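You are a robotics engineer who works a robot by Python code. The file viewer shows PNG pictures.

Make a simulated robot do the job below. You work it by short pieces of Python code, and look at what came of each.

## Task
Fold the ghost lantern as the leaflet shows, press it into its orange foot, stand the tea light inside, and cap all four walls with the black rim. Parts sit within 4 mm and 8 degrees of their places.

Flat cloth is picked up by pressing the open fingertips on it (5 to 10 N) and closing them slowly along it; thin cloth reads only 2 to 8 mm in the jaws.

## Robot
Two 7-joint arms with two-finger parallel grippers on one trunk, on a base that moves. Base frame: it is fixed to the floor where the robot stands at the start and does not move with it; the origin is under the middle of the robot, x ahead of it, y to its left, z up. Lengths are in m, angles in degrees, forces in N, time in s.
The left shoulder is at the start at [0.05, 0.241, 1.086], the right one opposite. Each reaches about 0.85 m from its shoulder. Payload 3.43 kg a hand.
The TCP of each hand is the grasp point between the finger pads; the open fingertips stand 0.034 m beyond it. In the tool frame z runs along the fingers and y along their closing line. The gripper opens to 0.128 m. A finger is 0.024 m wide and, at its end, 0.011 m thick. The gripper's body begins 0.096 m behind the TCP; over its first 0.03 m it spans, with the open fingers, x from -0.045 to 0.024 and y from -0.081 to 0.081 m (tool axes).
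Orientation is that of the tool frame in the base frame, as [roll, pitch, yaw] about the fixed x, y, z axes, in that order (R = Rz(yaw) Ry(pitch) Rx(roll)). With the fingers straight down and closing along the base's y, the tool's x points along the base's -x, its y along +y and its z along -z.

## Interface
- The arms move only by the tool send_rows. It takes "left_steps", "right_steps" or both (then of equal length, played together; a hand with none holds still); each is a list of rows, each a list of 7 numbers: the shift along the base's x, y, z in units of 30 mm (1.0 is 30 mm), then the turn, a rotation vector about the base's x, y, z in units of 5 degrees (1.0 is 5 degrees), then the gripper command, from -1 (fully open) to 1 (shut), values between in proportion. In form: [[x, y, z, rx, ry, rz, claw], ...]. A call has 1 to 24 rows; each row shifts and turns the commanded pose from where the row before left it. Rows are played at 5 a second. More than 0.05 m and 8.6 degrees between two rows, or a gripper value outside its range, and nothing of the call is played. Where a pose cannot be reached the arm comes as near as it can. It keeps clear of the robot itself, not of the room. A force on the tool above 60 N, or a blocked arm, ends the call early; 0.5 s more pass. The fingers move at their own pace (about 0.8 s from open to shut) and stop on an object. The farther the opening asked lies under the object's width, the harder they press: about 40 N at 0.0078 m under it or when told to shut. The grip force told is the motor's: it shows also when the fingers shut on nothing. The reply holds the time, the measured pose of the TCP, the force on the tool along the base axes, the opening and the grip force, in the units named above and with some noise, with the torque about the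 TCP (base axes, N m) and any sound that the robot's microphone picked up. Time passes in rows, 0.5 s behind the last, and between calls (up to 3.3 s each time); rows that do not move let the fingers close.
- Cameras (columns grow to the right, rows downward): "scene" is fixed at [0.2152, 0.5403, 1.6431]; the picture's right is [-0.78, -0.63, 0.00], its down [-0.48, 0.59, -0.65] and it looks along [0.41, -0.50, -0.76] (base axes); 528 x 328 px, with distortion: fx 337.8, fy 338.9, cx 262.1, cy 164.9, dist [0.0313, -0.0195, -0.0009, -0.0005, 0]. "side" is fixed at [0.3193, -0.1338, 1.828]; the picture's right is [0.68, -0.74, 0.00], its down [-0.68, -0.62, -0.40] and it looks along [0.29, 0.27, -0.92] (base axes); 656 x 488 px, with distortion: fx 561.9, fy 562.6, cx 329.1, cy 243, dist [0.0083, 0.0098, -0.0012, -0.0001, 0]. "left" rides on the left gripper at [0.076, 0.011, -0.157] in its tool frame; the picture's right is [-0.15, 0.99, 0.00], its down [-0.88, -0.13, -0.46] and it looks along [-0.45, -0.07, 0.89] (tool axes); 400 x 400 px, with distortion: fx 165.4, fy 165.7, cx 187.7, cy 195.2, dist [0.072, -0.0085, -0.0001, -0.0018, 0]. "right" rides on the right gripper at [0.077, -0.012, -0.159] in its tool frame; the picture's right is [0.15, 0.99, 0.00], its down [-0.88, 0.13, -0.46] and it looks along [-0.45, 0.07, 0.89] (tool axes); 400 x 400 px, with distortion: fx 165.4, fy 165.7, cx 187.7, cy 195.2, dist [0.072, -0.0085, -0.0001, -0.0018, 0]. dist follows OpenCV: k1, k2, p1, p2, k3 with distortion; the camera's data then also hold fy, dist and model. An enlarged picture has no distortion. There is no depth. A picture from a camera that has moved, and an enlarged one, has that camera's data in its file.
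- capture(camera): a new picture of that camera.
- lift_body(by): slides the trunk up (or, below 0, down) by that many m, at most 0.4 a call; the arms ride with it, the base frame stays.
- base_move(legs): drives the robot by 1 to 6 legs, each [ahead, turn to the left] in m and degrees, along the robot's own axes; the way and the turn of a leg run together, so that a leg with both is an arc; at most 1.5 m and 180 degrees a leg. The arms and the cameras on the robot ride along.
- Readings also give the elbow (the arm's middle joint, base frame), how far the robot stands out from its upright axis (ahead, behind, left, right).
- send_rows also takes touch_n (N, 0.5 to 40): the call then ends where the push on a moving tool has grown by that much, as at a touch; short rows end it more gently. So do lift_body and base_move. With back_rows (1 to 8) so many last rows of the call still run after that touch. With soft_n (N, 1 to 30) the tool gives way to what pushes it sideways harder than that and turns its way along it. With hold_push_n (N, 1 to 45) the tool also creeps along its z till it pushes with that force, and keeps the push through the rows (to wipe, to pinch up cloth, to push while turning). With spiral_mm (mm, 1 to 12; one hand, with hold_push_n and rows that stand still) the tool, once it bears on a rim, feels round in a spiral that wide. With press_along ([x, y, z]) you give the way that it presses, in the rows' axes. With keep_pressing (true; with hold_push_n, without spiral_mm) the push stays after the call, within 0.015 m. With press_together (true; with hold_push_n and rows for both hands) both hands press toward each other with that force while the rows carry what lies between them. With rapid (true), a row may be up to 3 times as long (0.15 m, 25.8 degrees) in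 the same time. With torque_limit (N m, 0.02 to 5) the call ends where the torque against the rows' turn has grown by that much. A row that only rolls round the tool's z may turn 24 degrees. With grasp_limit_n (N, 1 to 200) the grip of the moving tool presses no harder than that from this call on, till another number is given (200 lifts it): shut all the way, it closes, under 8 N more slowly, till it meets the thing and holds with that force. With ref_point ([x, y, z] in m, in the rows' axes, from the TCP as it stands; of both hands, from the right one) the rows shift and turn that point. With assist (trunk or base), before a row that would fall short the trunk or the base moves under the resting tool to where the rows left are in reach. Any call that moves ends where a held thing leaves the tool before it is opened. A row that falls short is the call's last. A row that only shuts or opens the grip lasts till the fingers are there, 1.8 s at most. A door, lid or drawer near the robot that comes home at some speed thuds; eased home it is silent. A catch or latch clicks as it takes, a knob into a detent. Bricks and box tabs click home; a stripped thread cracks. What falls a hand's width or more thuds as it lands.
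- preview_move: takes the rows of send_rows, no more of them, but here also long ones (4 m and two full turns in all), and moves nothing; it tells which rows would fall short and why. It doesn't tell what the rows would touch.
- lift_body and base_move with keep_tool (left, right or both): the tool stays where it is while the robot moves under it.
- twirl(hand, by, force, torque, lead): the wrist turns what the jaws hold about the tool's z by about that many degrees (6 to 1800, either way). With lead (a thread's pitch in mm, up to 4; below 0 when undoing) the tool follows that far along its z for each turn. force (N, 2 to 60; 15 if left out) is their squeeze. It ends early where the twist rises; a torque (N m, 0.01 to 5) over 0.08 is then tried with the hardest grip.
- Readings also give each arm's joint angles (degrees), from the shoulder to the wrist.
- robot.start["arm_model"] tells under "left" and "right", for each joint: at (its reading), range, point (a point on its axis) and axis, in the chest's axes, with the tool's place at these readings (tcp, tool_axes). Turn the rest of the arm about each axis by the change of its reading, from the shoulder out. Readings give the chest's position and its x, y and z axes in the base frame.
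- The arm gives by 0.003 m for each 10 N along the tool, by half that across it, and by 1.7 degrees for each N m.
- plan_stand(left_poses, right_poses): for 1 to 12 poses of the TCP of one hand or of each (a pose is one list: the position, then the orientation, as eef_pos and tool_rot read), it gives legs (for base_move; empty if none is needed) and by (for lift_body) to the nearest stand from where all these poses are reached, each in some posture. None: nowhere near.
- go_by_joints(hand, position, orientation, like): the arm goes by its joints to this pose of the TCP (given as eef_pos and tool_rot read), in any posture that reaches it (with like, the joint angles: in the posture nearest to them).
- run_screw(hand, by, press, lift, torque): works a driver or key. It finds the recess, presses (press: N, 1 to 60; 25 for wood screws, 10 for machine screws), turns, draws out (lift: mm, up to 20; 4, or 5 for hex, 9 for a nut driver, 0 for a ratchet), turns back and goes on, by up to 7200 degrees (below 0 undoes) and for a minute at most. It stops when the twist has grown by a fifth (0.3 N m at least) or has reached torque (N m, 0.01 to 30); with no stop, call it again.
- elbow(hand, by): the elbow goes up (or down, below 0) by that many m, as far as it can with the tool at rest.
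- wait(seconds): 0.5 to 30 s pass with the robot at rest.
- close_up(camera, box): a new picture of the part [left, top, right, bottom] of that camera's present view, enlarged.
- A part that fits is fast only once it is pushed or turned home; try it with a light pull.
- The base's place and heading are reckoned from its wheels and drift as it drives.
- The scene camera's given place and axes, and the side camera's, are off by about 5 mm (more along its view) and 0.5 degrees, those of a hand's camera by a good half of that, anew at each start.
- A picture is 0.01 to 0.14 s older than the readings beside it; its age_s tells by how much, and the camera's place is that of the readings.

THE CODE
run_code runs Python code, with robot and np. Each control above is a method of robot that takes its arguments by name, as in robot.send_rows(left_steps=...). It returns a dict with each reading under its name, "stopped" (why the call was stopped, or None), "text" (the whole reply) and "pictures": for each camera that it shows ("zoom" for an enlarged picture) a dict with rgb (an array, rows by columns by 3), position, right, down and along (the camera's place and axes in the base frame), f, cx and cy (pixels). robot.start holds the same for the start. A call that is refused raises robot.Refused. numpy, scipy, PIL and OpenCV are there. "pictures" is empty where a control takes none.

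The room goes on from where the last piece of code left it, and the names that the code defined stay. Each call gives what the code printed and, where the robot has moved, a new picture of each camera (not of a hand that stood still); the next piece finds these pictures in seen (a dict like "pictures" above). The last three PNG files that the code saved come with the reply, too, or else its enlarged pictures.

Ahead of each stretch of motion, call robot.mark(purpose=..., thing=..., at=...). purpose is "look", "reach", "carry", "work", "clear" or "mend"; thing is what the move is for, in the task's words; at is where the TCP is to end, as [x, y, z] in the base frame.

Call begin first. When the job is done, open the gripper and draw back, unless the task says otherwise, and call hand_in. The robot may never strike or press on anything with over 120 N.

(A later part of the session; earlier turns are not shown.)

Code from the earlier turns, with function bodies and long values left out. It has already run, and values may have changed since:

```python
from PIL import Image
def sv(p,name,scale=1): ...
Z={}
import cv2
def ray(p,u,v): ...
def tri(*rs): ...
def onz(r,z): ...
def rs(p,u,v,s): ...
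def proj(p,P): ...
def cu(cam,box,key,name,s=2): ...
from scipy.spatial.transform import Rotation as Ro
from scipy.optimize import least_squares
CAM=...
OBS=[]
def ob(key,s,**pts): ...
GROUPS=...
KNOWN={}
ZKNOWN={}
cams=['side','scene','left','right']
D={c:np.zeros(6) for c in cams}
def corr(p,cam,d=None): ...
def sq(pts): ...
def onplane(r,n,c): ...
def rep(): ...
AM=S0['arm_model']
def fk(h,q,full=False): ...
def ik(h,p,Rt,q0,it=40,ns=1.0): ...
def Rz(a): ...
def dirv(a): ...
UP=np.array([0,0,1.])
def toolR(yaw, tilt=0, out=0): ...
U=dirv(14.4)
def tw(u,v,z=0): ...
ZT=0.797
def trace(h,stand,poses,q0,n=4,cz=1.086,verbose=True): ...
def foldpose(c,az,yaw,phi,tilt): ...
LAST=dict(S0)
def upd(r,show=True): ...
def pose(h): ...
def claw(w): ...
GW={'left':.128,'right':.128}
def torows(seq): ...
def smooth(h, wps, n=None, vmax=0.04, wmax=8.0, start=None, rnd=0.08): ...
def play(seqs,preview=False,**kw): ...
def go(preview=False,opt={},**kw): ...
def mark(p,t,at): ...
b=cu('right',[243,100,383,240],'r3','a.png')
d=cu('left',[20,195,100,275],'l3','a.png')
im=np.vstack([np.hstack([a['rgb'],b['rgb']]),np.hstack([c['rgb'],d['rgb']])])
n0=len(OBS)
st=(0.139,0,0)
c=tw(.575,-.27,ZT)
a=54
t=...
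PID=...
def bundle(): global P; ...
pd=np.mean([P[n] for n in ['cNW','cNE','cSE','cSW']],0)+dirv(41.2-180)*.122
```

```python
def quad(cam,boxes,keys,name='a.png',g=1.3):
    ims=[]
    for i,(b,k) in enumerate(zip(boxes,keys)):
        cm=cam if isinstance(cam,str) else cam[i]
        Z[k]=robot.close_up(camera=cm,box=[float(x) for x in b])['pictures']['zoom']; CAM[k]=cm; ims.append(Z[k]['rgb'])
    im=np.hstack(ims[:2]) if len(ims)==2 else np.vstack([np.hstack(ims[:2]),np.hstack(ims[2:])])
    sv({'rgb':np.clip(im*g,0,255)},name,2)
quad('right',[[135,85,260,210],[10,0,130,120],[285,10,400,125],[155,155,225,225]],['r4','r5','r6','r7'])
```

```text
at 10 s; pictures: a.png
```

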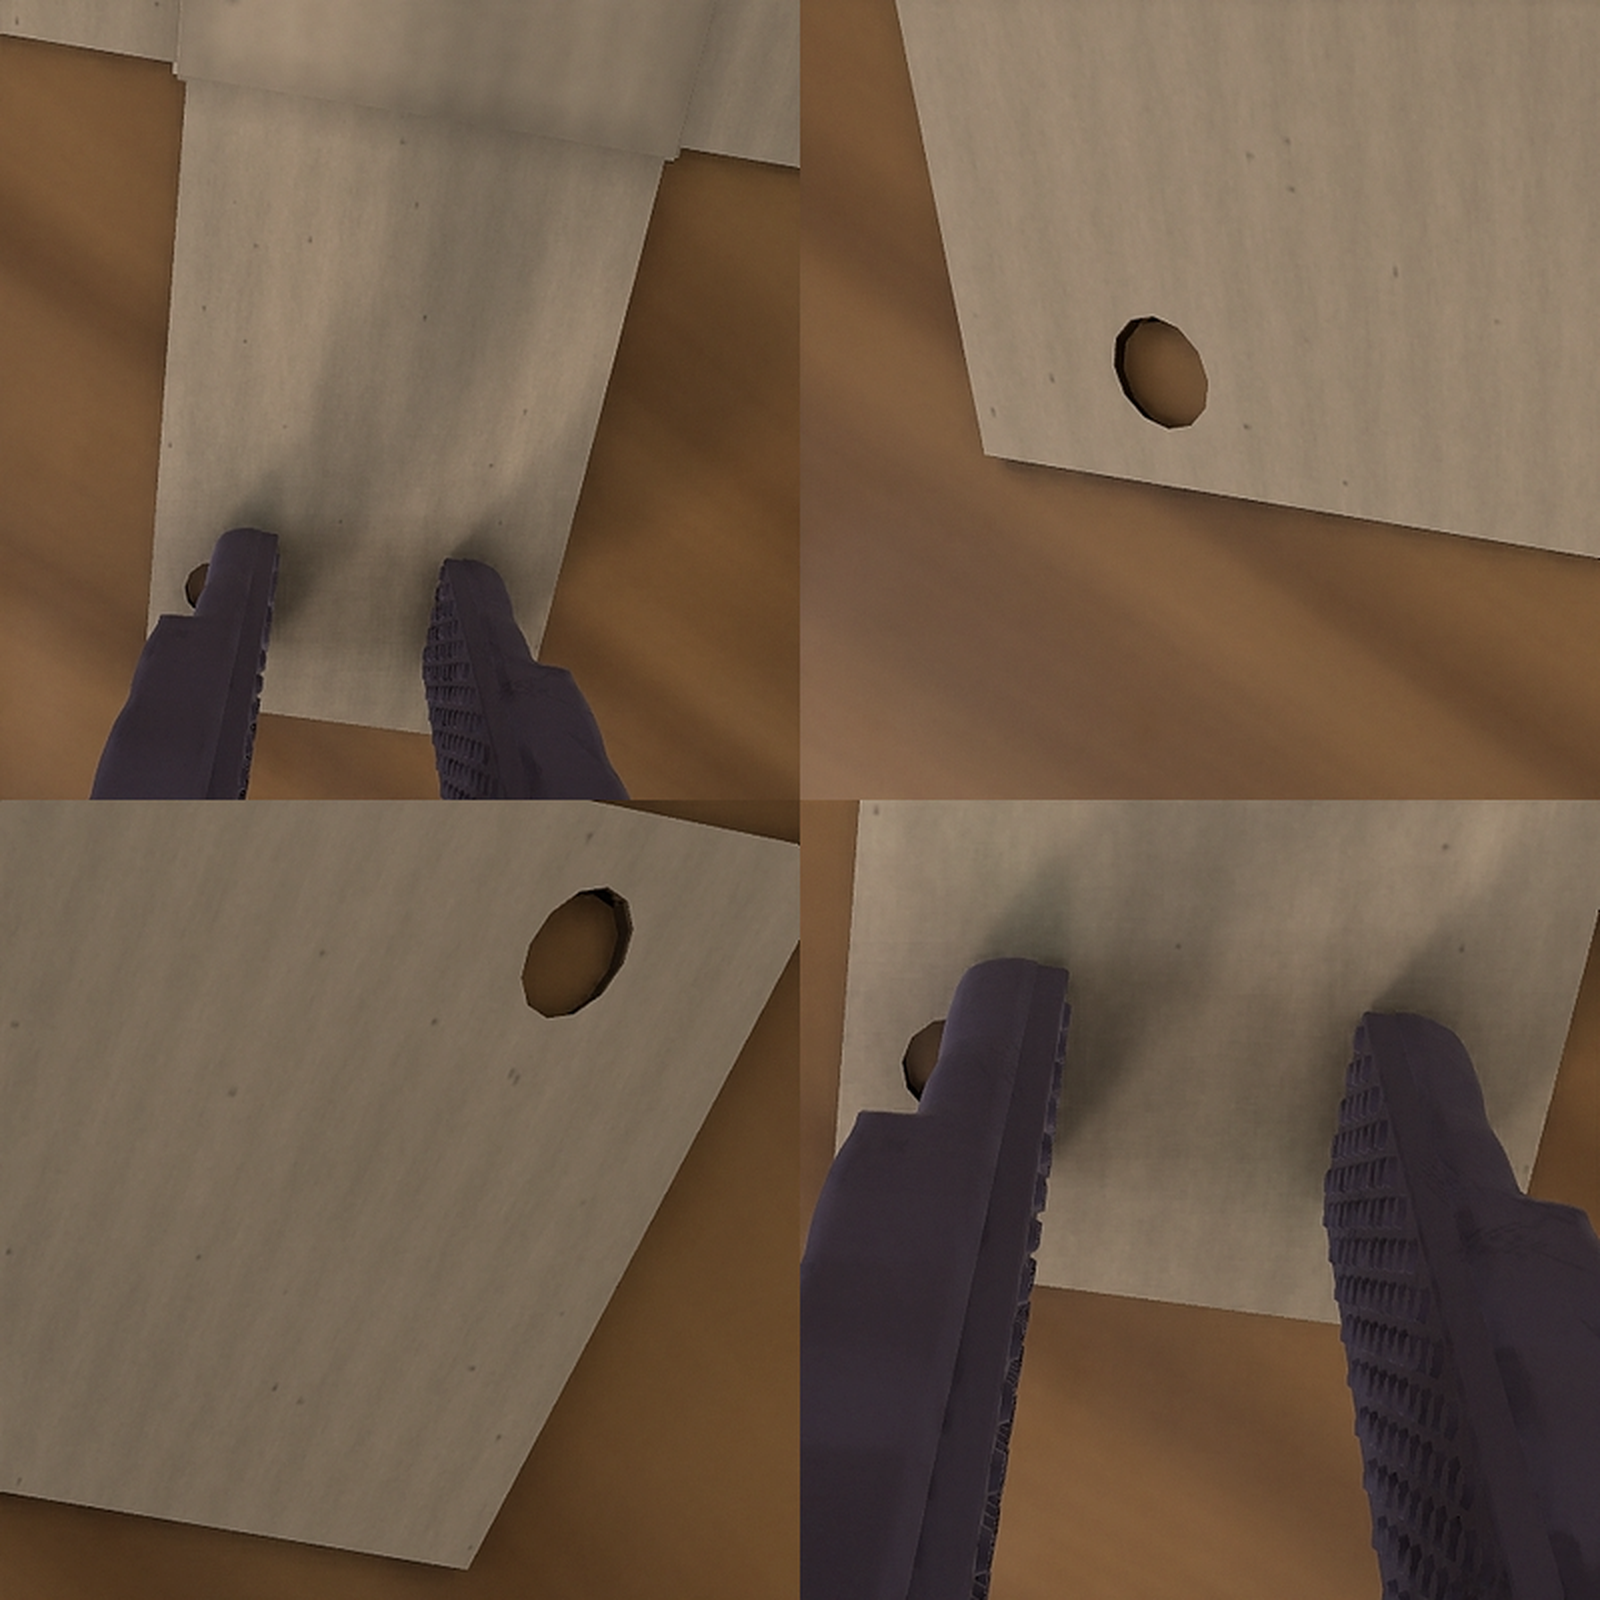

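```python
ob('r4',2,cSW=(177,79),cSE=(676,161)); ob('r5',2,W1=(185,454),hW=(361,372)); ob('r6',2,E2=(467,768),hE=(577,153))
PID.update(r4='R2',r5='R2',r6='R2'); ZKNOWN['hS']=(.8015,.0008)
bundle(); rep()
ZT=.800
C0=np.mean([P[n] for n in ['cNW','cNE','cSE','cSW']],0); a0=41.3
CARD={n:Rz(-a0)@(P[n]-C0) for n in GROUPS[0]}; print(CARD)
c=tw(.575,-.265,C0[2]); a=55
p,R=pose('right'); p1=c+Rz(a-a0)@(p-C0)
mark('carry','ghost lantern',p1)
r=go(right=[(p1,toolR(a-180),.03)],opt=dict(vmax=.013),hold_push_n=5)
```

```text
side [ 0.0009 -0.0004  0.0022] [-0.1228  0.6065  0.1538]
scene [-0.0021  0.001   0.0005] [ 0.3666 -0.083   0.3415]
left [-0.0037 -0.0002 -0.0059] [ 0.1403 -0.1076 -0.1187]
right [-0.0011 -0.0007  0.0027] [-0.011  -0.3827  0.0183]
odo [ 0.0018 -0.0003] -0.1572529393216581
rms 0.5842485444783672 [('cb', 'rb4', array([0.4, 2.8])), ('r3', 'rb4', array([-2.8, -0.2]))]
f [0.5429 0.1436 0.8517] [0.1036 0.1027 0.1038 0.1039] [13.6933 14.1998 14.3796 14.1337]
fi [0.543  0.1436 0.8518] [0.0965 0.0961 0.0962 0.0964] [14.0974 13.8124 14.2748 13.993 ]
r [0.5112 0.2693 0.8245] [0.1031 0.1034 0.1039 0.1036] [14.2448 14.6388 14.3736 14.188 ]
ri [0.5113 0.2696 0.8245] [0.0658 0.0654 0.0652 0.065 ] [14.6462 13.8342 14.2383 14.3246]
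b [0.5208 0.2303 0.8056] [0.3088 0.1283 0.308  0.1282] [14.2128 14.0467 14.1866 14.4133]
[ 0.7978 -0.1283  0.8   ] [0.0808 0.0802 0.0803 0.0803] [41.2029 41.3028 41.3013 41.6635] [0.4893 0.3563 0.8434]
N1 N2 0.07686193909819368 131.25793329810094
N1 S2 0.29963765437127 41.11949690495063
E1 W2 0.30040918935923877 -48.78042999434713
{'N1': array([0.1501, 0.038 , 0.    ]), 'N2': array([ 0.15  , -0.0389,  0.    ]), 'E1': array([ 0.0384, -0.1506,  0.    ]), 'E2': array([-0.0382, -0.1498,  0.    ]), 'S1': array([-0.1497, -0.0381,  0.0001]), 'W1': array([-0.0378,  0.1502,  0.    ]), 'W2': array([0.0388, 0.1498, 0.    ]), 'hN': array([ 0.1253, -0.0262,  0.    ]), 'hE': array([ 0.0261, -0.1251,  0.    ]), 'hS': array([-0.1248,  0.0262,  0.0001]), 'hW': array([-0.0253,  0.1251,  0.0001]), 'cNW': array([0.0402, 0.0405, 0.    ]), 'cNE': array([ 0.0401, -0.0403,  0.    ]), 'cSE': array([-0.0401, -0.0403,  0.    ]), 'cSW': array([-0.0401,  0.04  , -0.0001]), 'S2': array([-0.1495,  0.0389,  0.    ])}
time_s: 12.7
left_eef_pos: [0.4914, 0.2643, 1.0685]
left_tool_rot: [-180.0, 0.0, -180.0]
left_contact_force: [0.4, -0.3, 0.7]
left_wrist_torque: [-0.02, -0.04, 0.01]
left_opening: 0.128
left_finger_force: 0.0
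left_joint angles: [-18.1, 130.6, 44.2, 112.3, -47.3, 91.4, -134.9]
left_elbow: [0.2696, 0.4675, 1.2854]
right_eef_pos: [0.5549, -0.2129, 0.8338]
right_tool_rot: [179.7, -0.2, 55.0]
right_contact_force: [2.8, 1.0, 5.8]
right_wrist_torque: [0.07, 0.01, 0.0]
right_opening: 0.0295
right_finger_force: 0.1
right_joint angles: [107.4, 48.3, -114.3, 114.2, -84.2, 75.1, 7.7]
right_elbow: [0.404, -0.4592, 1.1448]
right joints allow a turn about the tool's z of: [160.0, -180.0]
trunk travel left (down, up): [-0.258, 0.143]
robot x, y, heading: [0.1395, -0.0009, 0.1]
stands out: [0.481, 0.28, 0.542, 0.529]
chest position: [0.1397, -0.0009, 1.0866]
chest axes: [[1.0, -0.0006, 0.0002], [0.0006, 1.0, -0.0001], [-0.0002, 0.0001, 1.0]]
stops so far: 1
at 13 s; pictures: scene, right, side
```

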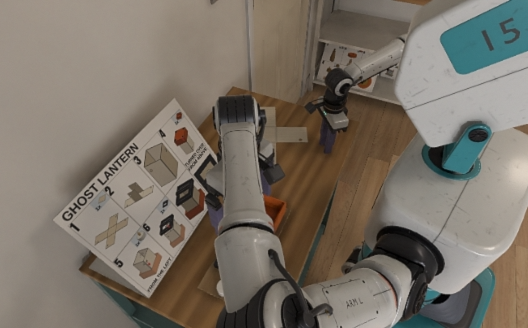

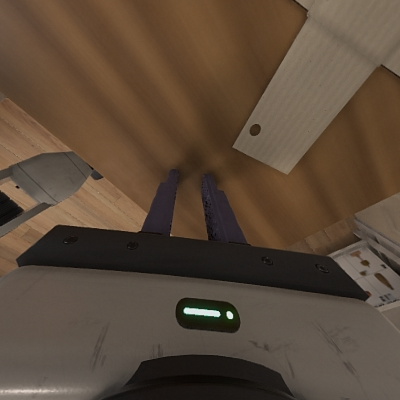

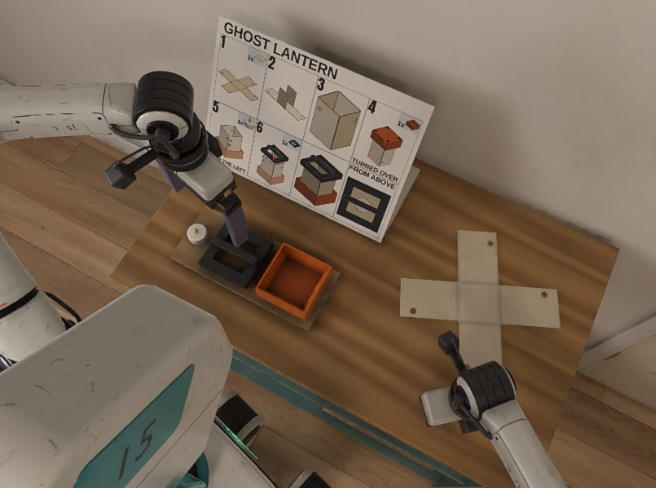

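```python
from scipy.ndimage import map_coordinates, gaussian_filter
ZKNOWN['hS']=(.8013,.0003); bundle(); rep()
def zoom_at(cam,pts,m=8):
    p=corr(seen[cam] if cam in seen else robot.capture(camera=cam)['pictures'][cam],cam); uv=np.array([proj(p,x) for x in pts]); H,W=p['rgb'].shape[:2]
    b=[max(0,uv[:,0].min()-m),max(0,uv[:,1].min()-m),min(W,uv[:,0].max()+m),min(H,uv[:,1].max()+m)]
    return corr(robot.close_up(camera=cam,box=[float(x) for x in b])['pictures']['zoom'],cam)
def flap(c,az,phi,L=.11,hw=.0383):
    d=dirv(az); s=dirv(az+90); h=c+d*.04; t=h+L*(d*np.cos(np.radians(phi))+UP*np.sin(np.radians(phi)))
    return [h+s*hw,t+s*hw,t-s*hw,h-s*hw]
def draw(z,polys,name,s=2,g=1.3):
    im=cv2.resize(np.clip(z['rgb']*g,0,255).astype('uint8'),None,fx=s,fy=s,interpolation=cv2.INTER_CUBIC)
    for pl in polys:
        uv=np.array([(proj(z,x)+.5)*s-.5 for x in pl]); cv2.polylines(im,[np.round(uv*16).astype(np.int32)],False,(0,255,255),1,cv2.LINE_AA,4)
    Image.fromarray(im).save(name)
def fitflat(z,c,a,which=range(4)):
    rgb=z['rgb'].astype(float); M=np.clip(((rgb[...,2]+1)/(rgb[...,0]+1)-.42)/(.68-.42),0,1)
    x=np.array([c[0],c[1],a],float)
    for sg in(12,5,2):
        G=gaussian_filter(M,sg)
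        def f(x):
            pts=[]
            for k in which:
                q=flap(np.array([x[0],x[1],.8013]),x[2]+90*k,0)
                for A,B in zip(q[:-1],q[1:]): pts+=[A+(B-A)*t for t in np.linspace(.2,.8,6)]
            uv=np.array([proj(z,p) for p in pts]); return map_coordinates(G,uv[:,::-1].T,order=1,cval=.5)-.5
        x=least_squares(f,x,x_scale=[.001,.001,.5],diff_step=1e-5,loss='cauchy',f_scale=.2).x
    return np.array([x[0],x[1],ZT]),x[2]
ps=corr(seen['side'],'side'); c=onz(ray(ps,478,303),.8013)
z=zoom_at('side',sum([flap(c,38+90*k,0) for k in range(4)],[]))
c,a=fitflat(z,c,38,(0,1,3)); print(c,a)
draw(z,[flap(c+UP*.0013,a+90*k,0) for k in range(4)],'a.png')
z=zoom_at('right',flap(c,a+180,0)); draw(z,[flap(c+UP*.0013,a+180,0)],'b.png'); print(fitflat(z,c,a,(2,)))
```

```text
side [ 0.001  -0.0004  0.0023] [-0.1158  0.6006  0.1432]
scene [-0.0022  0.0014  0.0011] [ 0.4107 -0.0798  0.3353]
left [-0.0036 -0.0003 -0.0061] [ 0.1057 -0.1296 -0.1308]
right [-0.0012 -0.0007  0.0024] [-0.0237 -0.3775  0.0083]
odo [ 0.002  -0.0003] -0.1572248727958277
rms 0.5906612877096831 [('cb', 'rb4', array([0.4, 2.9])), ('r3', 'rb4', array([-2.7, -0.2]))]
f [0.5429 0.1435 0.8523] [0.1036 0.1026 0.1037 0.1038] [13.7098 14.206  14.3902 14.1442]
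fi [0.543  0.1436 0.8523] [0.0964 0.0961 0.0961 0.0964] [14.1082 13.8184 14.2829 14.0031]
r [0.5112 0.2691 0.8251] [0.103  0.1033 0.1038 0.1035] [14.2542 14.6564 14.3817 14.1992]
ri [0.5113 0.2694 0.8251] [0.0657 0.0654 0.0652 0.0649] [14.6617 13.8381 14.254  14.3294]
b [0.5208 0.2301 0.8064] [0.3086 0.1283 0.3078 0.1281] [14.2293 14.0568 14.1926 14.4176]
[ 0.7976 -0.1282  0.8008] [0.0808 0.0801 0.0802 0.0803] [41.212  41.3163 41.311  41.6913] [0.4893 0.3561 0.8441]
N1 N2 0.07680994766745633 131.26835545006662
N1 S2 0.29938798987102044 41.13324376575991
E1 W2 0.30018847850173697 -48.77188084912915
[ 0.7549 -0.1371  0.8   ] 37.88278428302783
(array([ 0.7567, -0.1367,  0.8   ]), np.float64(37.93987250696445))
at 13 s; pictures: a.png, b.png
```

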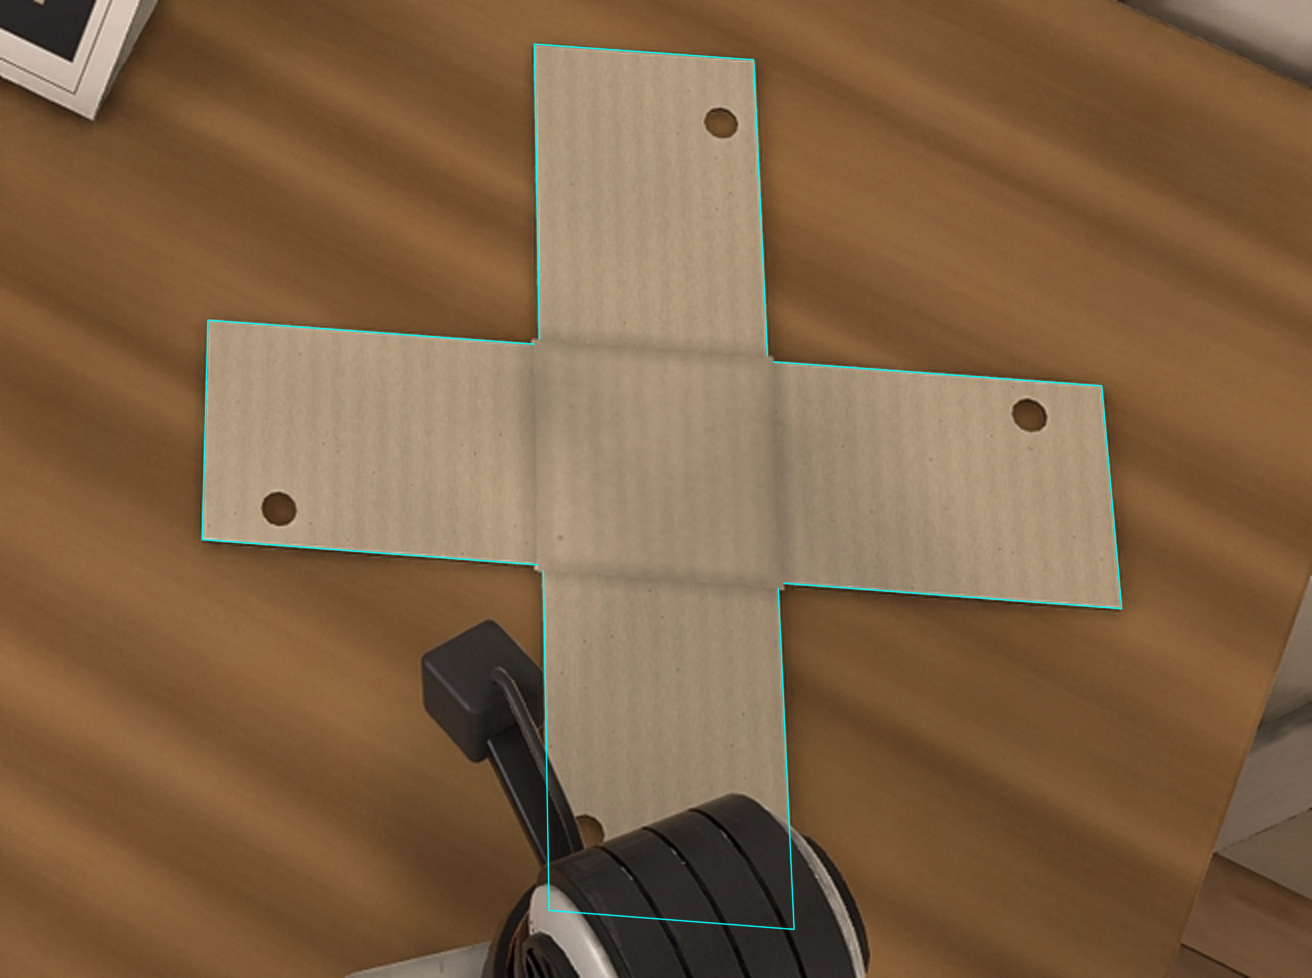

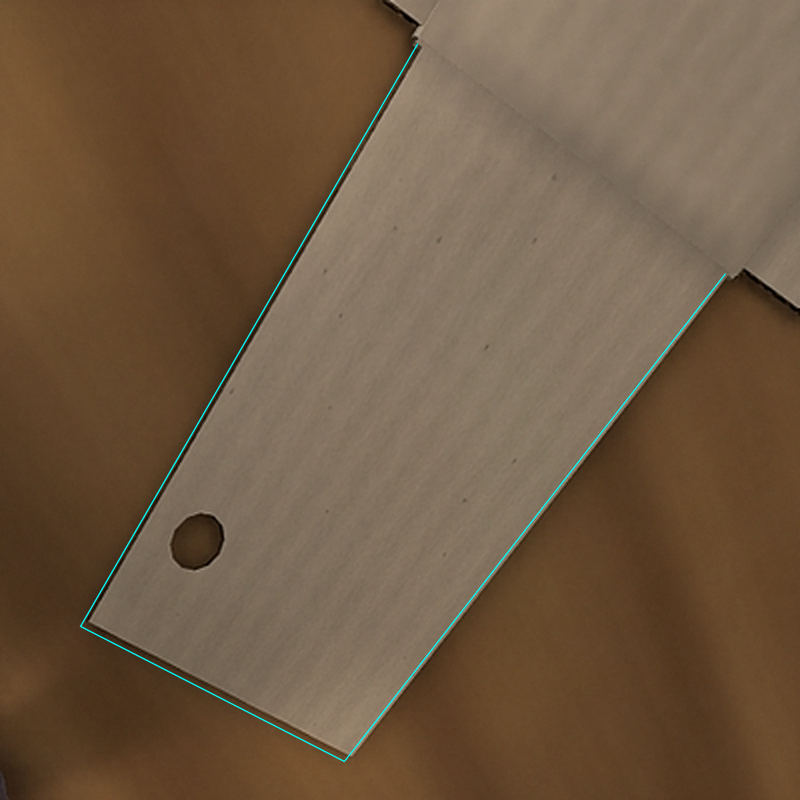

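```python
KEYS=['eef_pos','tool_rot','contact_force','wrist_torque','opening','finger_force','joint angles']
def brief(r,hs=('left','right')):
    for h in hs: print(h,*[f"{k[-6:]}={r[h+'_'+k]}" for k in KEYS])
    print('t',r['time_s'],'chest',r['chest position'],'stopped:',r['stopped'],[l for l in r['text'].split('\n') if not l.startswith(('left_','right_','time_s','trunk','robot x','stands','chest','stops so','stopped')) and 'allow a turn' not in l or 'mean' in l])
def play(seqs,preview=False,**kw):
    rows={h:torows(s) for h,s in seqs.items()}; n=max(len(r) for r in rows.values())
    for h in rows: rows[h]+=[[0]*6+[rows[h][-1][6]]]*(n-len(rows[h]))
    if preview:
        print(n,robot.preview_move(**{h+'_steps':r[:24] for h,r in rows.items()})['text']); return
    for i in range(0,n,24):
        r=upd(robot.send_rows(**{h+'_steps':x[i:i+24] for h,x in rows.items()},**kw),False)
        if r['stopped']: break
    for h in seqs: GW[h]=seqs[h][-1][2]
    brief(r,list(seqs)); return r
def still(n,w={},**kw):
    GW.update(w); r=upd(robot.send_rows(**{h+'_steps':[[0]*6+[claw(x)]]*n for h,x in w.items()},**kw),False); brief(r,list(w)); return r
c=np.array([.756,-.1368,ZT]); a=37.9
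g=c+dirv(a+180)*.12; p,R=pose('right')
mark('mend','ghost lantern',g+UP*.034)
go(right=[(p+(g-p)*[.15,.15,0]+UP*.02,toolR(52-180),.05),(g+UP*.056,toolR(a-180),.098),(g+UP*.0345,toolR(a-180),.098)],opt=dict(vmax=.022))
still(3,{'right':.098},hold_push_n=3)
still(7,{'right':.0},hold_push_n=3,grasp_limit_n=10)
```

```text
right ef_pos=[0.6606, -0.2127, 0.8333] ol_rot=[-180.0, 0.5, 37.8] _force=[-1.3, -1.2, 3.8] torque=[-0.13, -0.11, -0.04] pening=0.0972 _force=0.0 angles=[102.2, 36.0, -111.9, 85.7, -78.5, 76.7, 8.6]
t 14.9 chest [0.1394, -0.0012, 1.0881] stopped: None []
right ef_pos=[0.6606, -0.2127, 0.8333] ol_rot=[-180.0, 0.5, 37.8] _force=[-2.0, -0.7, 2.7] torque=[-0.09, -0.08, -0.04] pening=0.0973 _force=0.1 angles=[102.3, 35.9, -111.9, 85.7, -78.5, 76.7, 8.6]
t 15.6 chest [0.1396, -0.0012, 1.0879] stopped: None ['left_mean force: [-0.24, 0.16, 0.06]', 'right_mean force: [-0.84, -0.3, 2.55]']
right ef_pos=[0.6606, -0.213, 0.8331] ol_rot=[-179.9, 0.0, 37.9] _force=[-0.2, -0.3, 3.9] torque=[-0.06, 0.0, 0.0] pening=0.0762 _force=10.5 angles=[102.3, 36.3, -111.8, 86.1, -78.8, 76.4, 8.7]
t 18.8 chest [0.1397, -0.0012, 1.0879] stopped: None ['left_mean force: [0.04, 0.12, -0.06]', 'right_mean force: [-0.01, -0.26, 2.78]']
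at 19 s; pictures: scene, right, side
```

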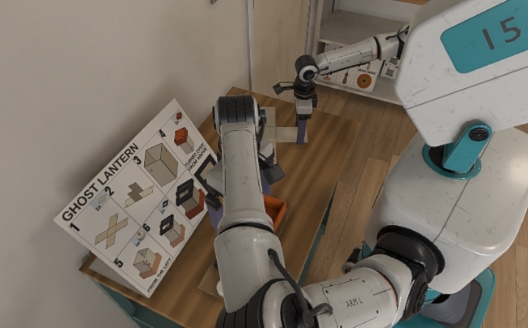

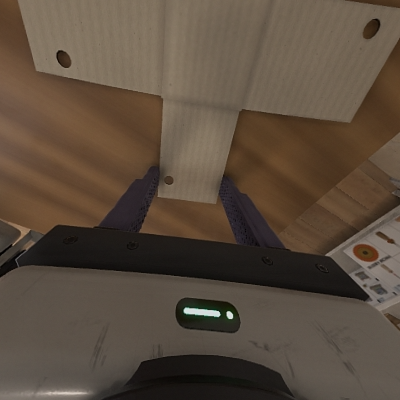

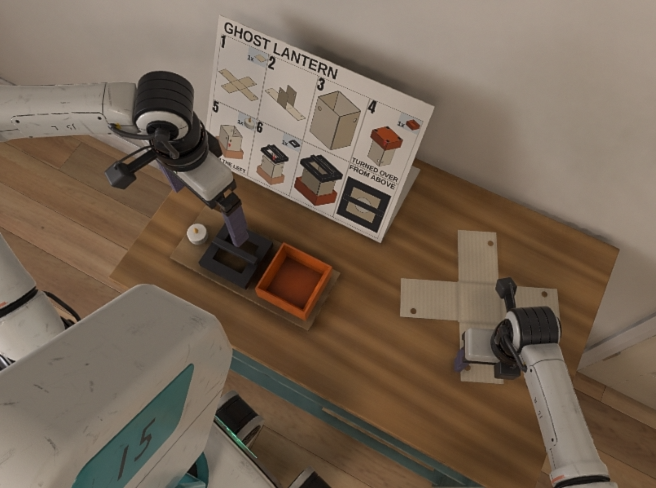

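```python
p,R=pose('right')
c1=tw(.575,-.265,ZT); a1=55
p1=c1+dirv(a1+180)*.122; p1[2]=p[2]+.001
mark('carry','ghost lantern',p1)
go(right=[(p+(p1-p)*.05+UP*.007,toolR(38.7-180),0),(p+(p1-p)*.95+UP*.006,toolR(54.2-180),0),(p1,toolR(a1-180),0)],opt=dict(vmax=.018))
z=zoom_at('right',flap(c1,a1+180,0)+flap(c1,a1+90,0)+flap(c1,a1-90,0)); c,a=fitflat(z,c1,a1,(1,2,3)); print(c1,c,a); draw(z,[flap(c+UP*.0013,a+90*k,0) for k in range(4)],'b.png')
z=zoom_at('side',sum([flap(c,a+90*k,0) for k in range(4)],[])); print(fitflat(z,c,a,(0,1,3)))
```

```text
right ef_pos=[0.5533, -0.2124, 0.8337] ol_rot=[180.0, -0.2, 54.8] _force=[2.5, -0.2, 4.3] torque=[-0.08, -0.03, -0.01] pening=0.0761 _force=10.1 angles=[105.4, 48.9, -112.3, 114.2, -84.9, 76.3, 8.0]
t 20.9 chest [0.1397, -0.0011, 1.088] stopped: None []
[ 0.6228 -0.1137  0.8   ] [ 0.6227 -0.1158  0.8   ] 55.22412984343948
(array([ 0.6216, -0.1139,  0.8   ]), np.float64(54.90615330335055))
at 21 s; pictures: scene, right, side, b.png
```

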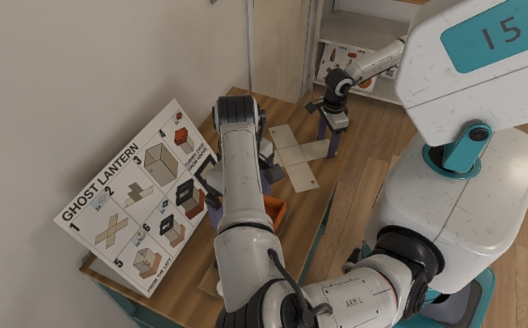

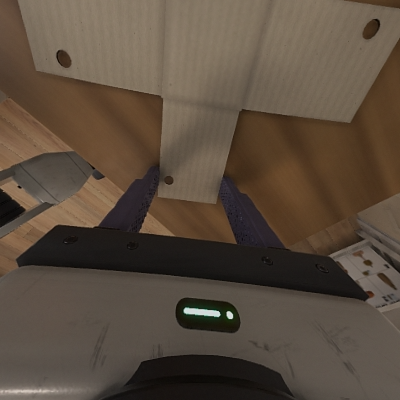

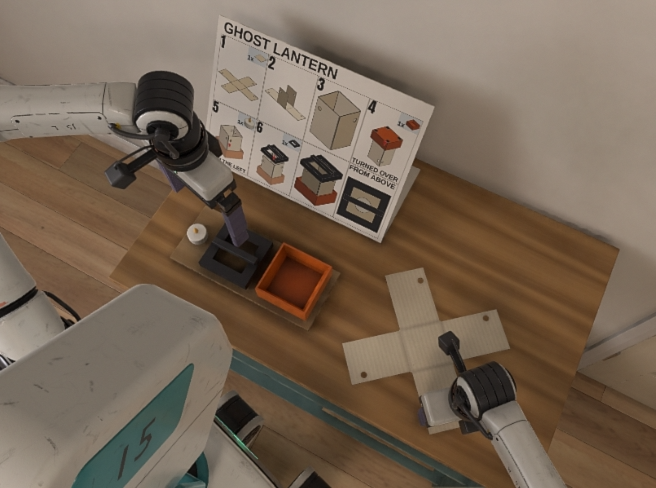

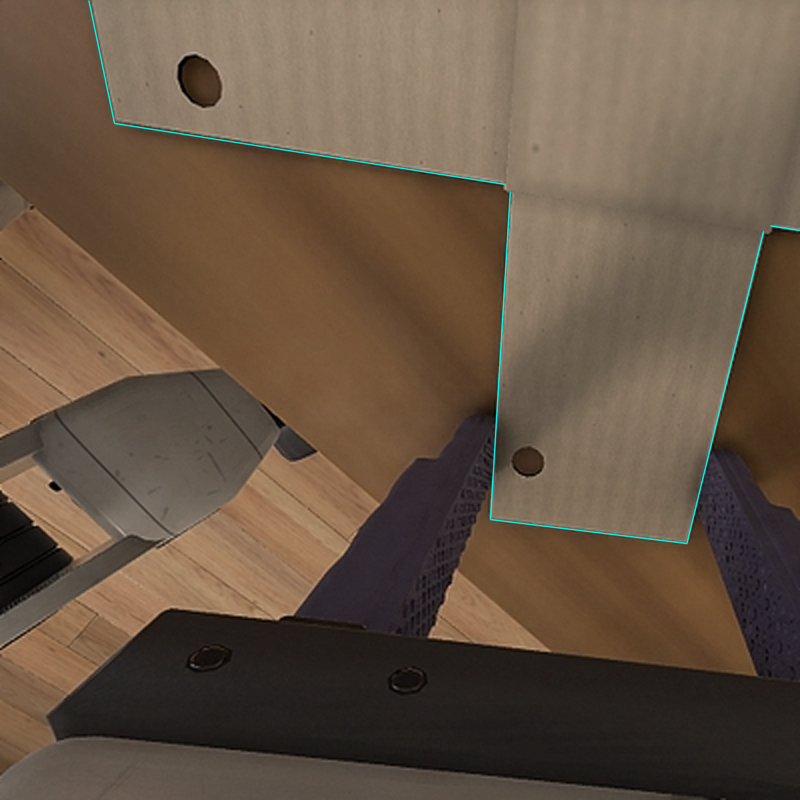

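```python
c=np.array([.6225,-.1145,ZT]); a=55
pN=c+dirv(a)*(.15+.012+.005)
go(True,left=[(pN+UP*.15,toolR(a),.03),(pN+UP*.04,toolR(a),.03)])
st=(.1397,-.001,0)
for tgt in [pN+UP*.09, pN+UP*.16-U*.04]:
    q1=trace('left',st,[('N',tgt,toolR(a))],[115,10,-115,60,-60,80,-80])[0]; q0=np.array(LAST['left_joint angles'])
    for s in np.linspace(0,1,11):
        p_,R_,pts,_=fk('left',q0+(q1-q0)*s,True); o=np.array(LAST['chest position']); print(round(s,1),p_+o,R_[:,2].round(2),'wrist',pts[5]+o,'elbow',pts[3]+o)
```

```text
14 left hand would fall short: row 6, 7, 8, 9, 10, 11 (row 6: joint 1, 2 at its end (1 is at the shoulder); short by 0.022 m and 3.0 degrees; another posture of the arm reaches the last pose; with assist the robot looks for a place from which the rows are in reach)
left N [  99.    1. -102.   48.  -75.   88.  -79.] 0.0 elbow [0.36 0.23 0.05]
0.0 [0.4909 0.2645 1.0684] [-0.  0. -1.] wrist [0.4911 0.2645 1.3044] elbow [0.2695 0.4667 1.2848]
0.1 [0.5131 0.3419 1.076 ] [ 0.1  -0.19 -0.98] wrist [0.4891 0.3866 1.3065] elbow [0.224  0.5104 1.2371]
0.2 [0.5262 0.4017 1.051 ] [ 0.18 -0.37 -0.91] wrist [0.4827 0.4896 1.2657] elbow [0.2012 0.5388 1.1724]
0.3 [0.5446 0.4256 1.0004] [ 0.22 -0.54 -0.81] wrist [0.493  0.5528 1.1924] elbow [0.2062 0.5499 1.1023]
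0.4 [0.5745 0.405  0.9416] [ 0.19 -0.68 -0.71] wrist [0.53   0.5644 1.1098] elbow [0.2385 0.543  1.0396]
0.5 [0.6106 0.3437 0.8925] [ 0.09 -0.76 -0.64] wrist [0.5886 0.5241 1.0431] elbow [0.2918 0.5185 0.9958]
0.6 [0.6418 0.2571 0.8621] [-0.05 -0.78 -0.62] wrist [0.6528 0.4419 1.0086] elbow [0.3559 0.4783 0.9781]
0.7 [0.6612 0.1666 0.8488] [-0.18 -0.71 -0.68] wrist [0.7045 0.3346 1.0088] elbow [0.4185 0.4252 0.9887]
0.8 [0.6727 0.0919 0.847 ] [-0.25 -0.54 -0.8 ] wrist [0.7325 0.2205 1.0357] elbow [0.4678 0.3626 1.0241]
0.9 [0.6885 0.0443 0.8575] [-0.2  -0.29 -0.93] wrist [0.7355 0.1139 1.078 ] elbow [0.4952 0.2946 1.0763]
1.0 [0.7183 0.0222 0.892 ] [ 0. -0. -1.] wrist [0.7183 0.0223 1.128 ] elbow [0.4964 0.225  1.1346]
left N [ 110.    4. -103.   59.  -67.   90.  -72.] 0.0 elbow [0.34 0.24 0.1 ]
0.0 [0.4909 0.2645 1.0684] [-0.  0. -1.] wrist [0.4911 0.2645 1.3044] elbow [0.2695 0.4667 1.2848]
0.1 [0.5069 0.3368 1.0782] [ 0.1  -0.19 -0.98] wrist [0.4842 0.3812 1.3089] elbow [0.2215 0.5096 1.239 ]
0.2 [0.5168 0.3884 1.0593] [ 0.17 -0.38 -0.91] wrist [0.4757 0.478  1.2737] elbow [0.1979 0.538  1.1756]
0.3 [0.5346 0.4048 1.0197] [ 0.2  -0.56 -0.81] wrist [0.4862 0.5362 1.2097] elbow [0.2039 0.5498 1.1073]
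0.4 [0.5647 0.3798 0.9764] [ 0.17 -0.7  -0.69] wrist [0.5248 0.545  1.1402] elbow [0.2386 0.5442 1.048 ]
0.5 [0.6001 0.3182 0.9444] [ 0.07 -0.79 -0.61] wrist [0.5842 0.504  1.089 ] elbow [0.2947 0.5217 1.0097]
0.6 [0.6288 0.2339 0.9294] [-0.08 -0.8  -0.6 ] wrist [0.6465 0.4225 1.07  ] elbow [0.3607 0.4839 0.9999]
0.7 [0.6438 0.1464 0.9267] [-0.21 -0.72 -0.66] wrist [0.6926 0.3165 1.0828] elbow [0.4229 0.4335 1.0197]
0.8 [0.6491 0.0742 0.9292] [-0.27 -0.55 -0.79] wrist [0.7118 0.2038 1.1162] elbow [0.4691 0.3736 1.0643]
0.9 [0.6575 0.0291 0.9369] [-0.2  -0.3  -0.93] wrist [0.7047 0.0995 1.1571] elbow [0.4906 0.308  1.1244]
1.0 [0.6795 0.0123 0.962 ] [ 0. -0. -1.] wrist [0.6796 0.0124 1.198 ] elbow [0.4838 0.2403 1.1877]
at 21 s; pictures: scene, side
```

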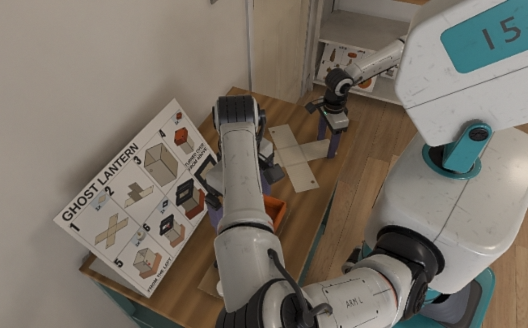

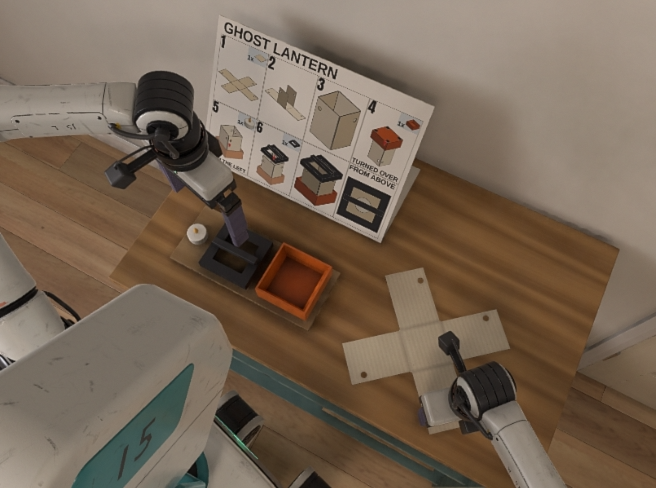

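```python
def rpy(R): return [float(x) for x in Ro.from_matrix(R).as_euler('xyz',degrees=True)]
tgt=np.array([.585,.11,1.02])
q1=trace('left',st,[('N',tgt,toolR(30))],[122,20,-105,90,-60,90,-90])[0]; q0=np.array(LAST['left_joint angles'])
um=0;zm=9
for s in np.linspace(0,1,11):
    p_,R_,pts,_=fk('left',q0+(q1-q0)*s,True); um=max(um,(p_+o)@U,(pts[5]+o)@U); zm=min(zm,p_[2]+o[2])
print(um,zm); assert um<.71 and zm>.95
mark('reach','ghost lantern',pN+UP*.034)
r=upd(robot.go_by_joints(hand='left',position=list(map(float,tgt)),orientation=rpy(toolR(30)),like=list(map(float,q1))),False); brief(r)
pS=c+dirv(a+180)*(.15+.012+.005)
p,R=pose('right')
WL=[(pN+UP*.11-U*.015,toolR(a),.034),(pN+UP*.040,toolR(a),.03)]
go(True,left=WL)
```

```text
left N [ 124.   27. -105.   93.  -60.   91.  -88.] 0.0 elbow [0.29 0.37 0.15]
0.6589731739925764 1.006477835279334
Traceback (most recent call last):
  File "code24", line 9, in <module>
    r=upd(robot.go_by_joints(hand='left',position=list(map(float,tgt)),orientation=rpy(toolR(30)),like=list(map(float,q1))),False); brief(r)
          ~~~~~~~~~~~~~~~~~~^^^^^^^^^^^^^^^^^^^^^^^^^^^^^^^^^^^^^^^^^^^^^^^^^^^^^^^^^^^^^^^^^^^^^^^^^^^^^^^^^^^^^^^^^^^^^^^
Refused: it found no way there; nothing moved
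at 21 s; pictures: scene, side
```

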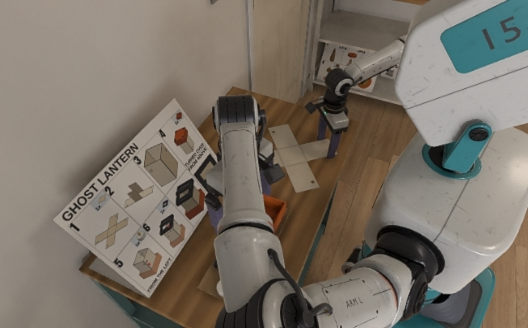

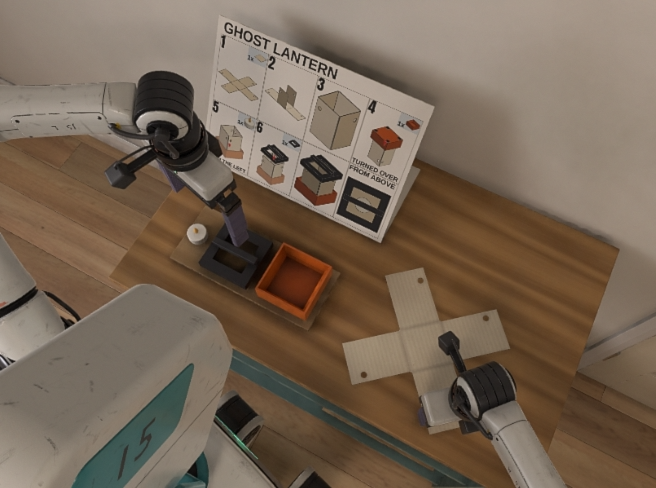

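```python
q0=np.array(LAST['left_joint angles']); p0=pose('left')[0]
def swing(tgt,yaw,seed=[122,20,-105,90,-60,90,-90],ns=1):
    q1,e=ik('left',np.array(tgt)-o,toolR(yaw),seed,ns=ns); um=0;zm=9;dv=0;dl=0
    for s in np.linspace(0,1,21):
        p_,R_,pts,_=fk('left',q0+(q1-q0)*s,True); x=p_+o; um=max(um,x@U,(pts[5]+o)@U); zm=min(zm,x[2]); dv=max(dv,np.linalg.norm(x-(p0+(tgt-p0)*s)))
        t=np.clip((x-p0)@(tgt-p0)/((tgt-p0)@(tgt-p0)),0,1); dl=max(dl,np.linalg.norm(x-(p0+(tgt-p0)*t)))
    print(tgt,yaw,q1.round(0),round(e,4),'u',round(um,3),'sink',round(min(tgt[2],p0[2])-zm,3),'dev',round(dv,3),round(dl,3)); return q1
for t in [(.585,.11,1.02),(.585,.11,.96),(.54,.18,1.02),(.54,.18,.97),(.5,.24,1.0),(.62,.06,.98),(.64,.03,.96)]:
    for sd in ([122,20,-105,90,-60,90,-90],[150,30,-130,100,-50,85,-90]):
        swing(np.array(t),30,sd,0)
```

```text
[0.585 0.11  1.02 ] 30 [ 124.   27. -105.   93.  -60.   90.  -88.] 0.0 u 0.659 sink 0.014 dev 0.157 0.11
[0.585 0.11  1.02 ] 30 [ 138.   22. -124.   93.  -46.   79.  -97.] 0.0 u 0.658 sink 0.012 dev 0.136 0.095
[0.585 0.11  0.96 ] 30 [ 120.   28. -109.   98.  -65.   83.  -86.] 0.0 u 0.651 sink 0.002 dev 0.153 0.112
[0.585 0.11  0.96 ] 30 [ 133.   22. -127.   98.  -51.   71.  -94.] 0.0 u 0.649 sink 0.006 dev 0.131 0.094
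[0.54 0.18 1.02] 30 [ 129.   42. -106.  107.  -60.   92.  -88.] 0.0 u 0.611 sink 0.011 dev 0.132 0.107
[0.54 0.18 1.02] 30 [ 145.   36. -128.  107.  -49.   80.  -97.] 0.0 u 0.614 sink 0.011 dev 0.114 0.092
[0.54 0.18 0.97] 30 [ 125.   43. -110.  112.  -65.   86.  -87.] 0.0 u 0.606 sink 0.002 dev 0.131 0.109
[0.54 0.18 0.97] 30 [ 142.   36. -131.  112.  -54.   73.  -95.] 0.0 u 0.608 sink 0.005 dev 0.112 0.093
[0.5  0.24 1.  ] 30 [ 131.   57. -108.  119.  -63.   94.  -90.] 0.0 u 0.572 sink 0.007 dev 0.119 0.114
[0.5  0.24 1.  ] 30 [ 152.   49. -134.  119.  -54.   81.  -98.] 0.0 u 0.578 sink 0.008 dev 0.105 0.1
[0.62 0.06 0.98] 30 [ 118.   17. -107.   83.  -62.   86.  -89.] 0.0 u 0.691 sink 0.008 dev 0.178 0.121
[0.62 0.06 0.98] 30 [ 130.   12. -124.   83.  -47.   76.  -97.] 0.0 u 0.688 sink 0.011 dev 0.155 0.103
[0.64 0.03 0.96] 30 [ 115.   11. -107.   75.  -63.   85.  -91.] 0.0 u 0.712 sink 0.01 dev 0.193 0.133
[0.64 0.03 0.96] 30 [ 125.    6. -124.   75.  -47.   76.  -97.] 0.0 u 0.707 sink 0.013 dev 0.169 0.113
at 21 s; pictures: none, as the robot has not moved
```

```python
done=False
for t,yaw in [((.585,.11,.98),30),((.56,.15,.99),25),((.53,.2,1.0),15),((.5,.24,1.03),5)]:
    for sd in ([150,30,-130,100,-50,85,-90],[122,20,-105,90,-60,90,-90],[105,30,-85,90,-70,100,-90]):
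        q1=swing(np.array(t),yaw,sd,0)
        try:
            r=upd(robot.go_by_joints(hand='left',position=list(t),orientation=rpy(toolR(yaw)),like=list(map(float,q1))),False); brief(r); done=True; break
        except robot.Refused as e: print('refused',e)
    if done: break
pS=c+dirv(a+180)*(.15+.012+.005)
WL=[(pN+UP*.11-U*.015,toolR(a),.034),(pN+UP*.040,toolR(a),.03)]
go(True,left=WL)
```

```text
[0.585 0.11  0.98 ] 30 [ 135.   22. -126.   97.  -49.   74.  -95.] 0.0 u 0.652 sink 0.007 dev 0.132 0.094
refused it found no way there; nothing moved
[0.585 0.11  0.98 ] 30 [ 121.   28. -108.   97.  -63.   86.  -87.] 0.0 u 0.653 sink 0.004 dev 0.154 0.111
refused it found no way there; nothing moved
[0.585 0.11  0.98 ] 30 [106.  30. -88.  97. -75.  98. -82.] 0.0 u 0.655 sink 0.013 dev 0.174 0.127
refused it found no way there; nothing moved
[0.56 0.15 0.99] 25 [ 139.   30. -127.  104.  -51.   75. -100.] 0.0 u 0.628 sink 0.007 dev 0.121 0.092
refused it found no way there; nothing moved
[0.56 0.15 0.99] 25 [ 124.   37. -107.  104.  -63.   88.  -92.] 0.0 u 0.628 sink 0.004 dev 0.141 0.108
refused it found no way there; nothing moved
[0.56 0.15 0.99] 25 [107.  38. -86. 104. -73. 101. -87.] 0.0 u 0.628 sink 0.013 dev 0.157 0.122
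left ef_pos=[0.5612, 0.1494, 0.9898] ol_rot=[-179.9, -0.2, -154.8] _force=[0.0, 0.4, -0.1] torque=[0.02, 0.03, -0.05] pening=0.128 _force=0.1 angles=[105.5, 38.2, -83.6, 104.3, -73.8, 102.1, -86.3]
right ef_pos=[0.5519, -0.2135, 0.8348] ol_rot=[180.0, -0.1, 54.8] _force=[-1.1, -0.4, 4.5] torque=[-0.06, -0.11, -0.02] pening=0.0761 _force=9.6 angles=[106.6, 48.6, -113.4, 114.3, -84.2, 75.8, 8.0]
t 25.4 chest [0.1395, -0.0011, 1.087] stopped: None []
10 every row is in reach
at 25 s; pictures: scene, left, side
```

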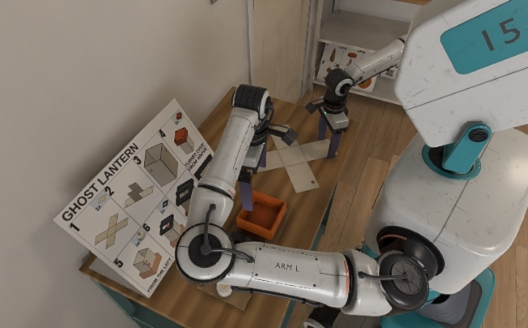

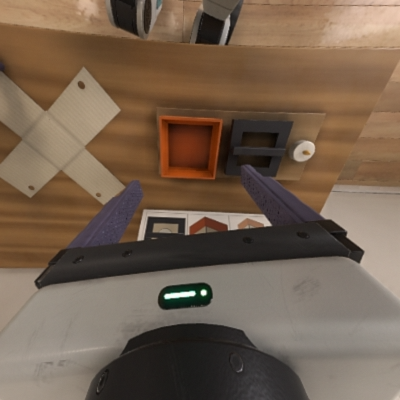

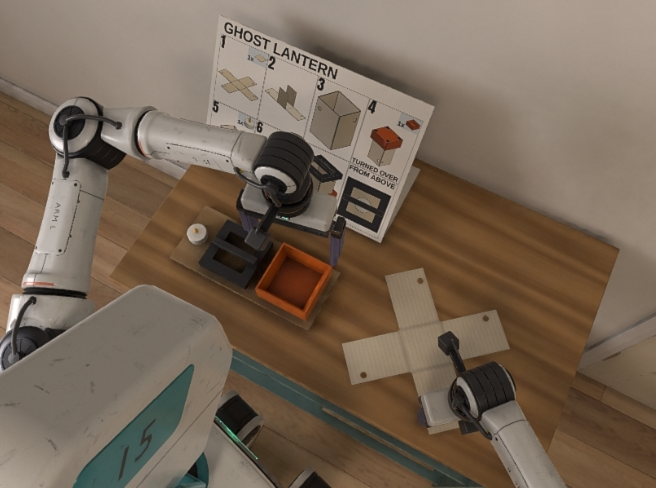

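```python
quad('left',[[148,105,232,189],[220,100,330,210],[40,55,130,145],[0,115,130,245]],['l4','l5','l6','l7'])
```

```text
at 25 s; pictures: a.png
```

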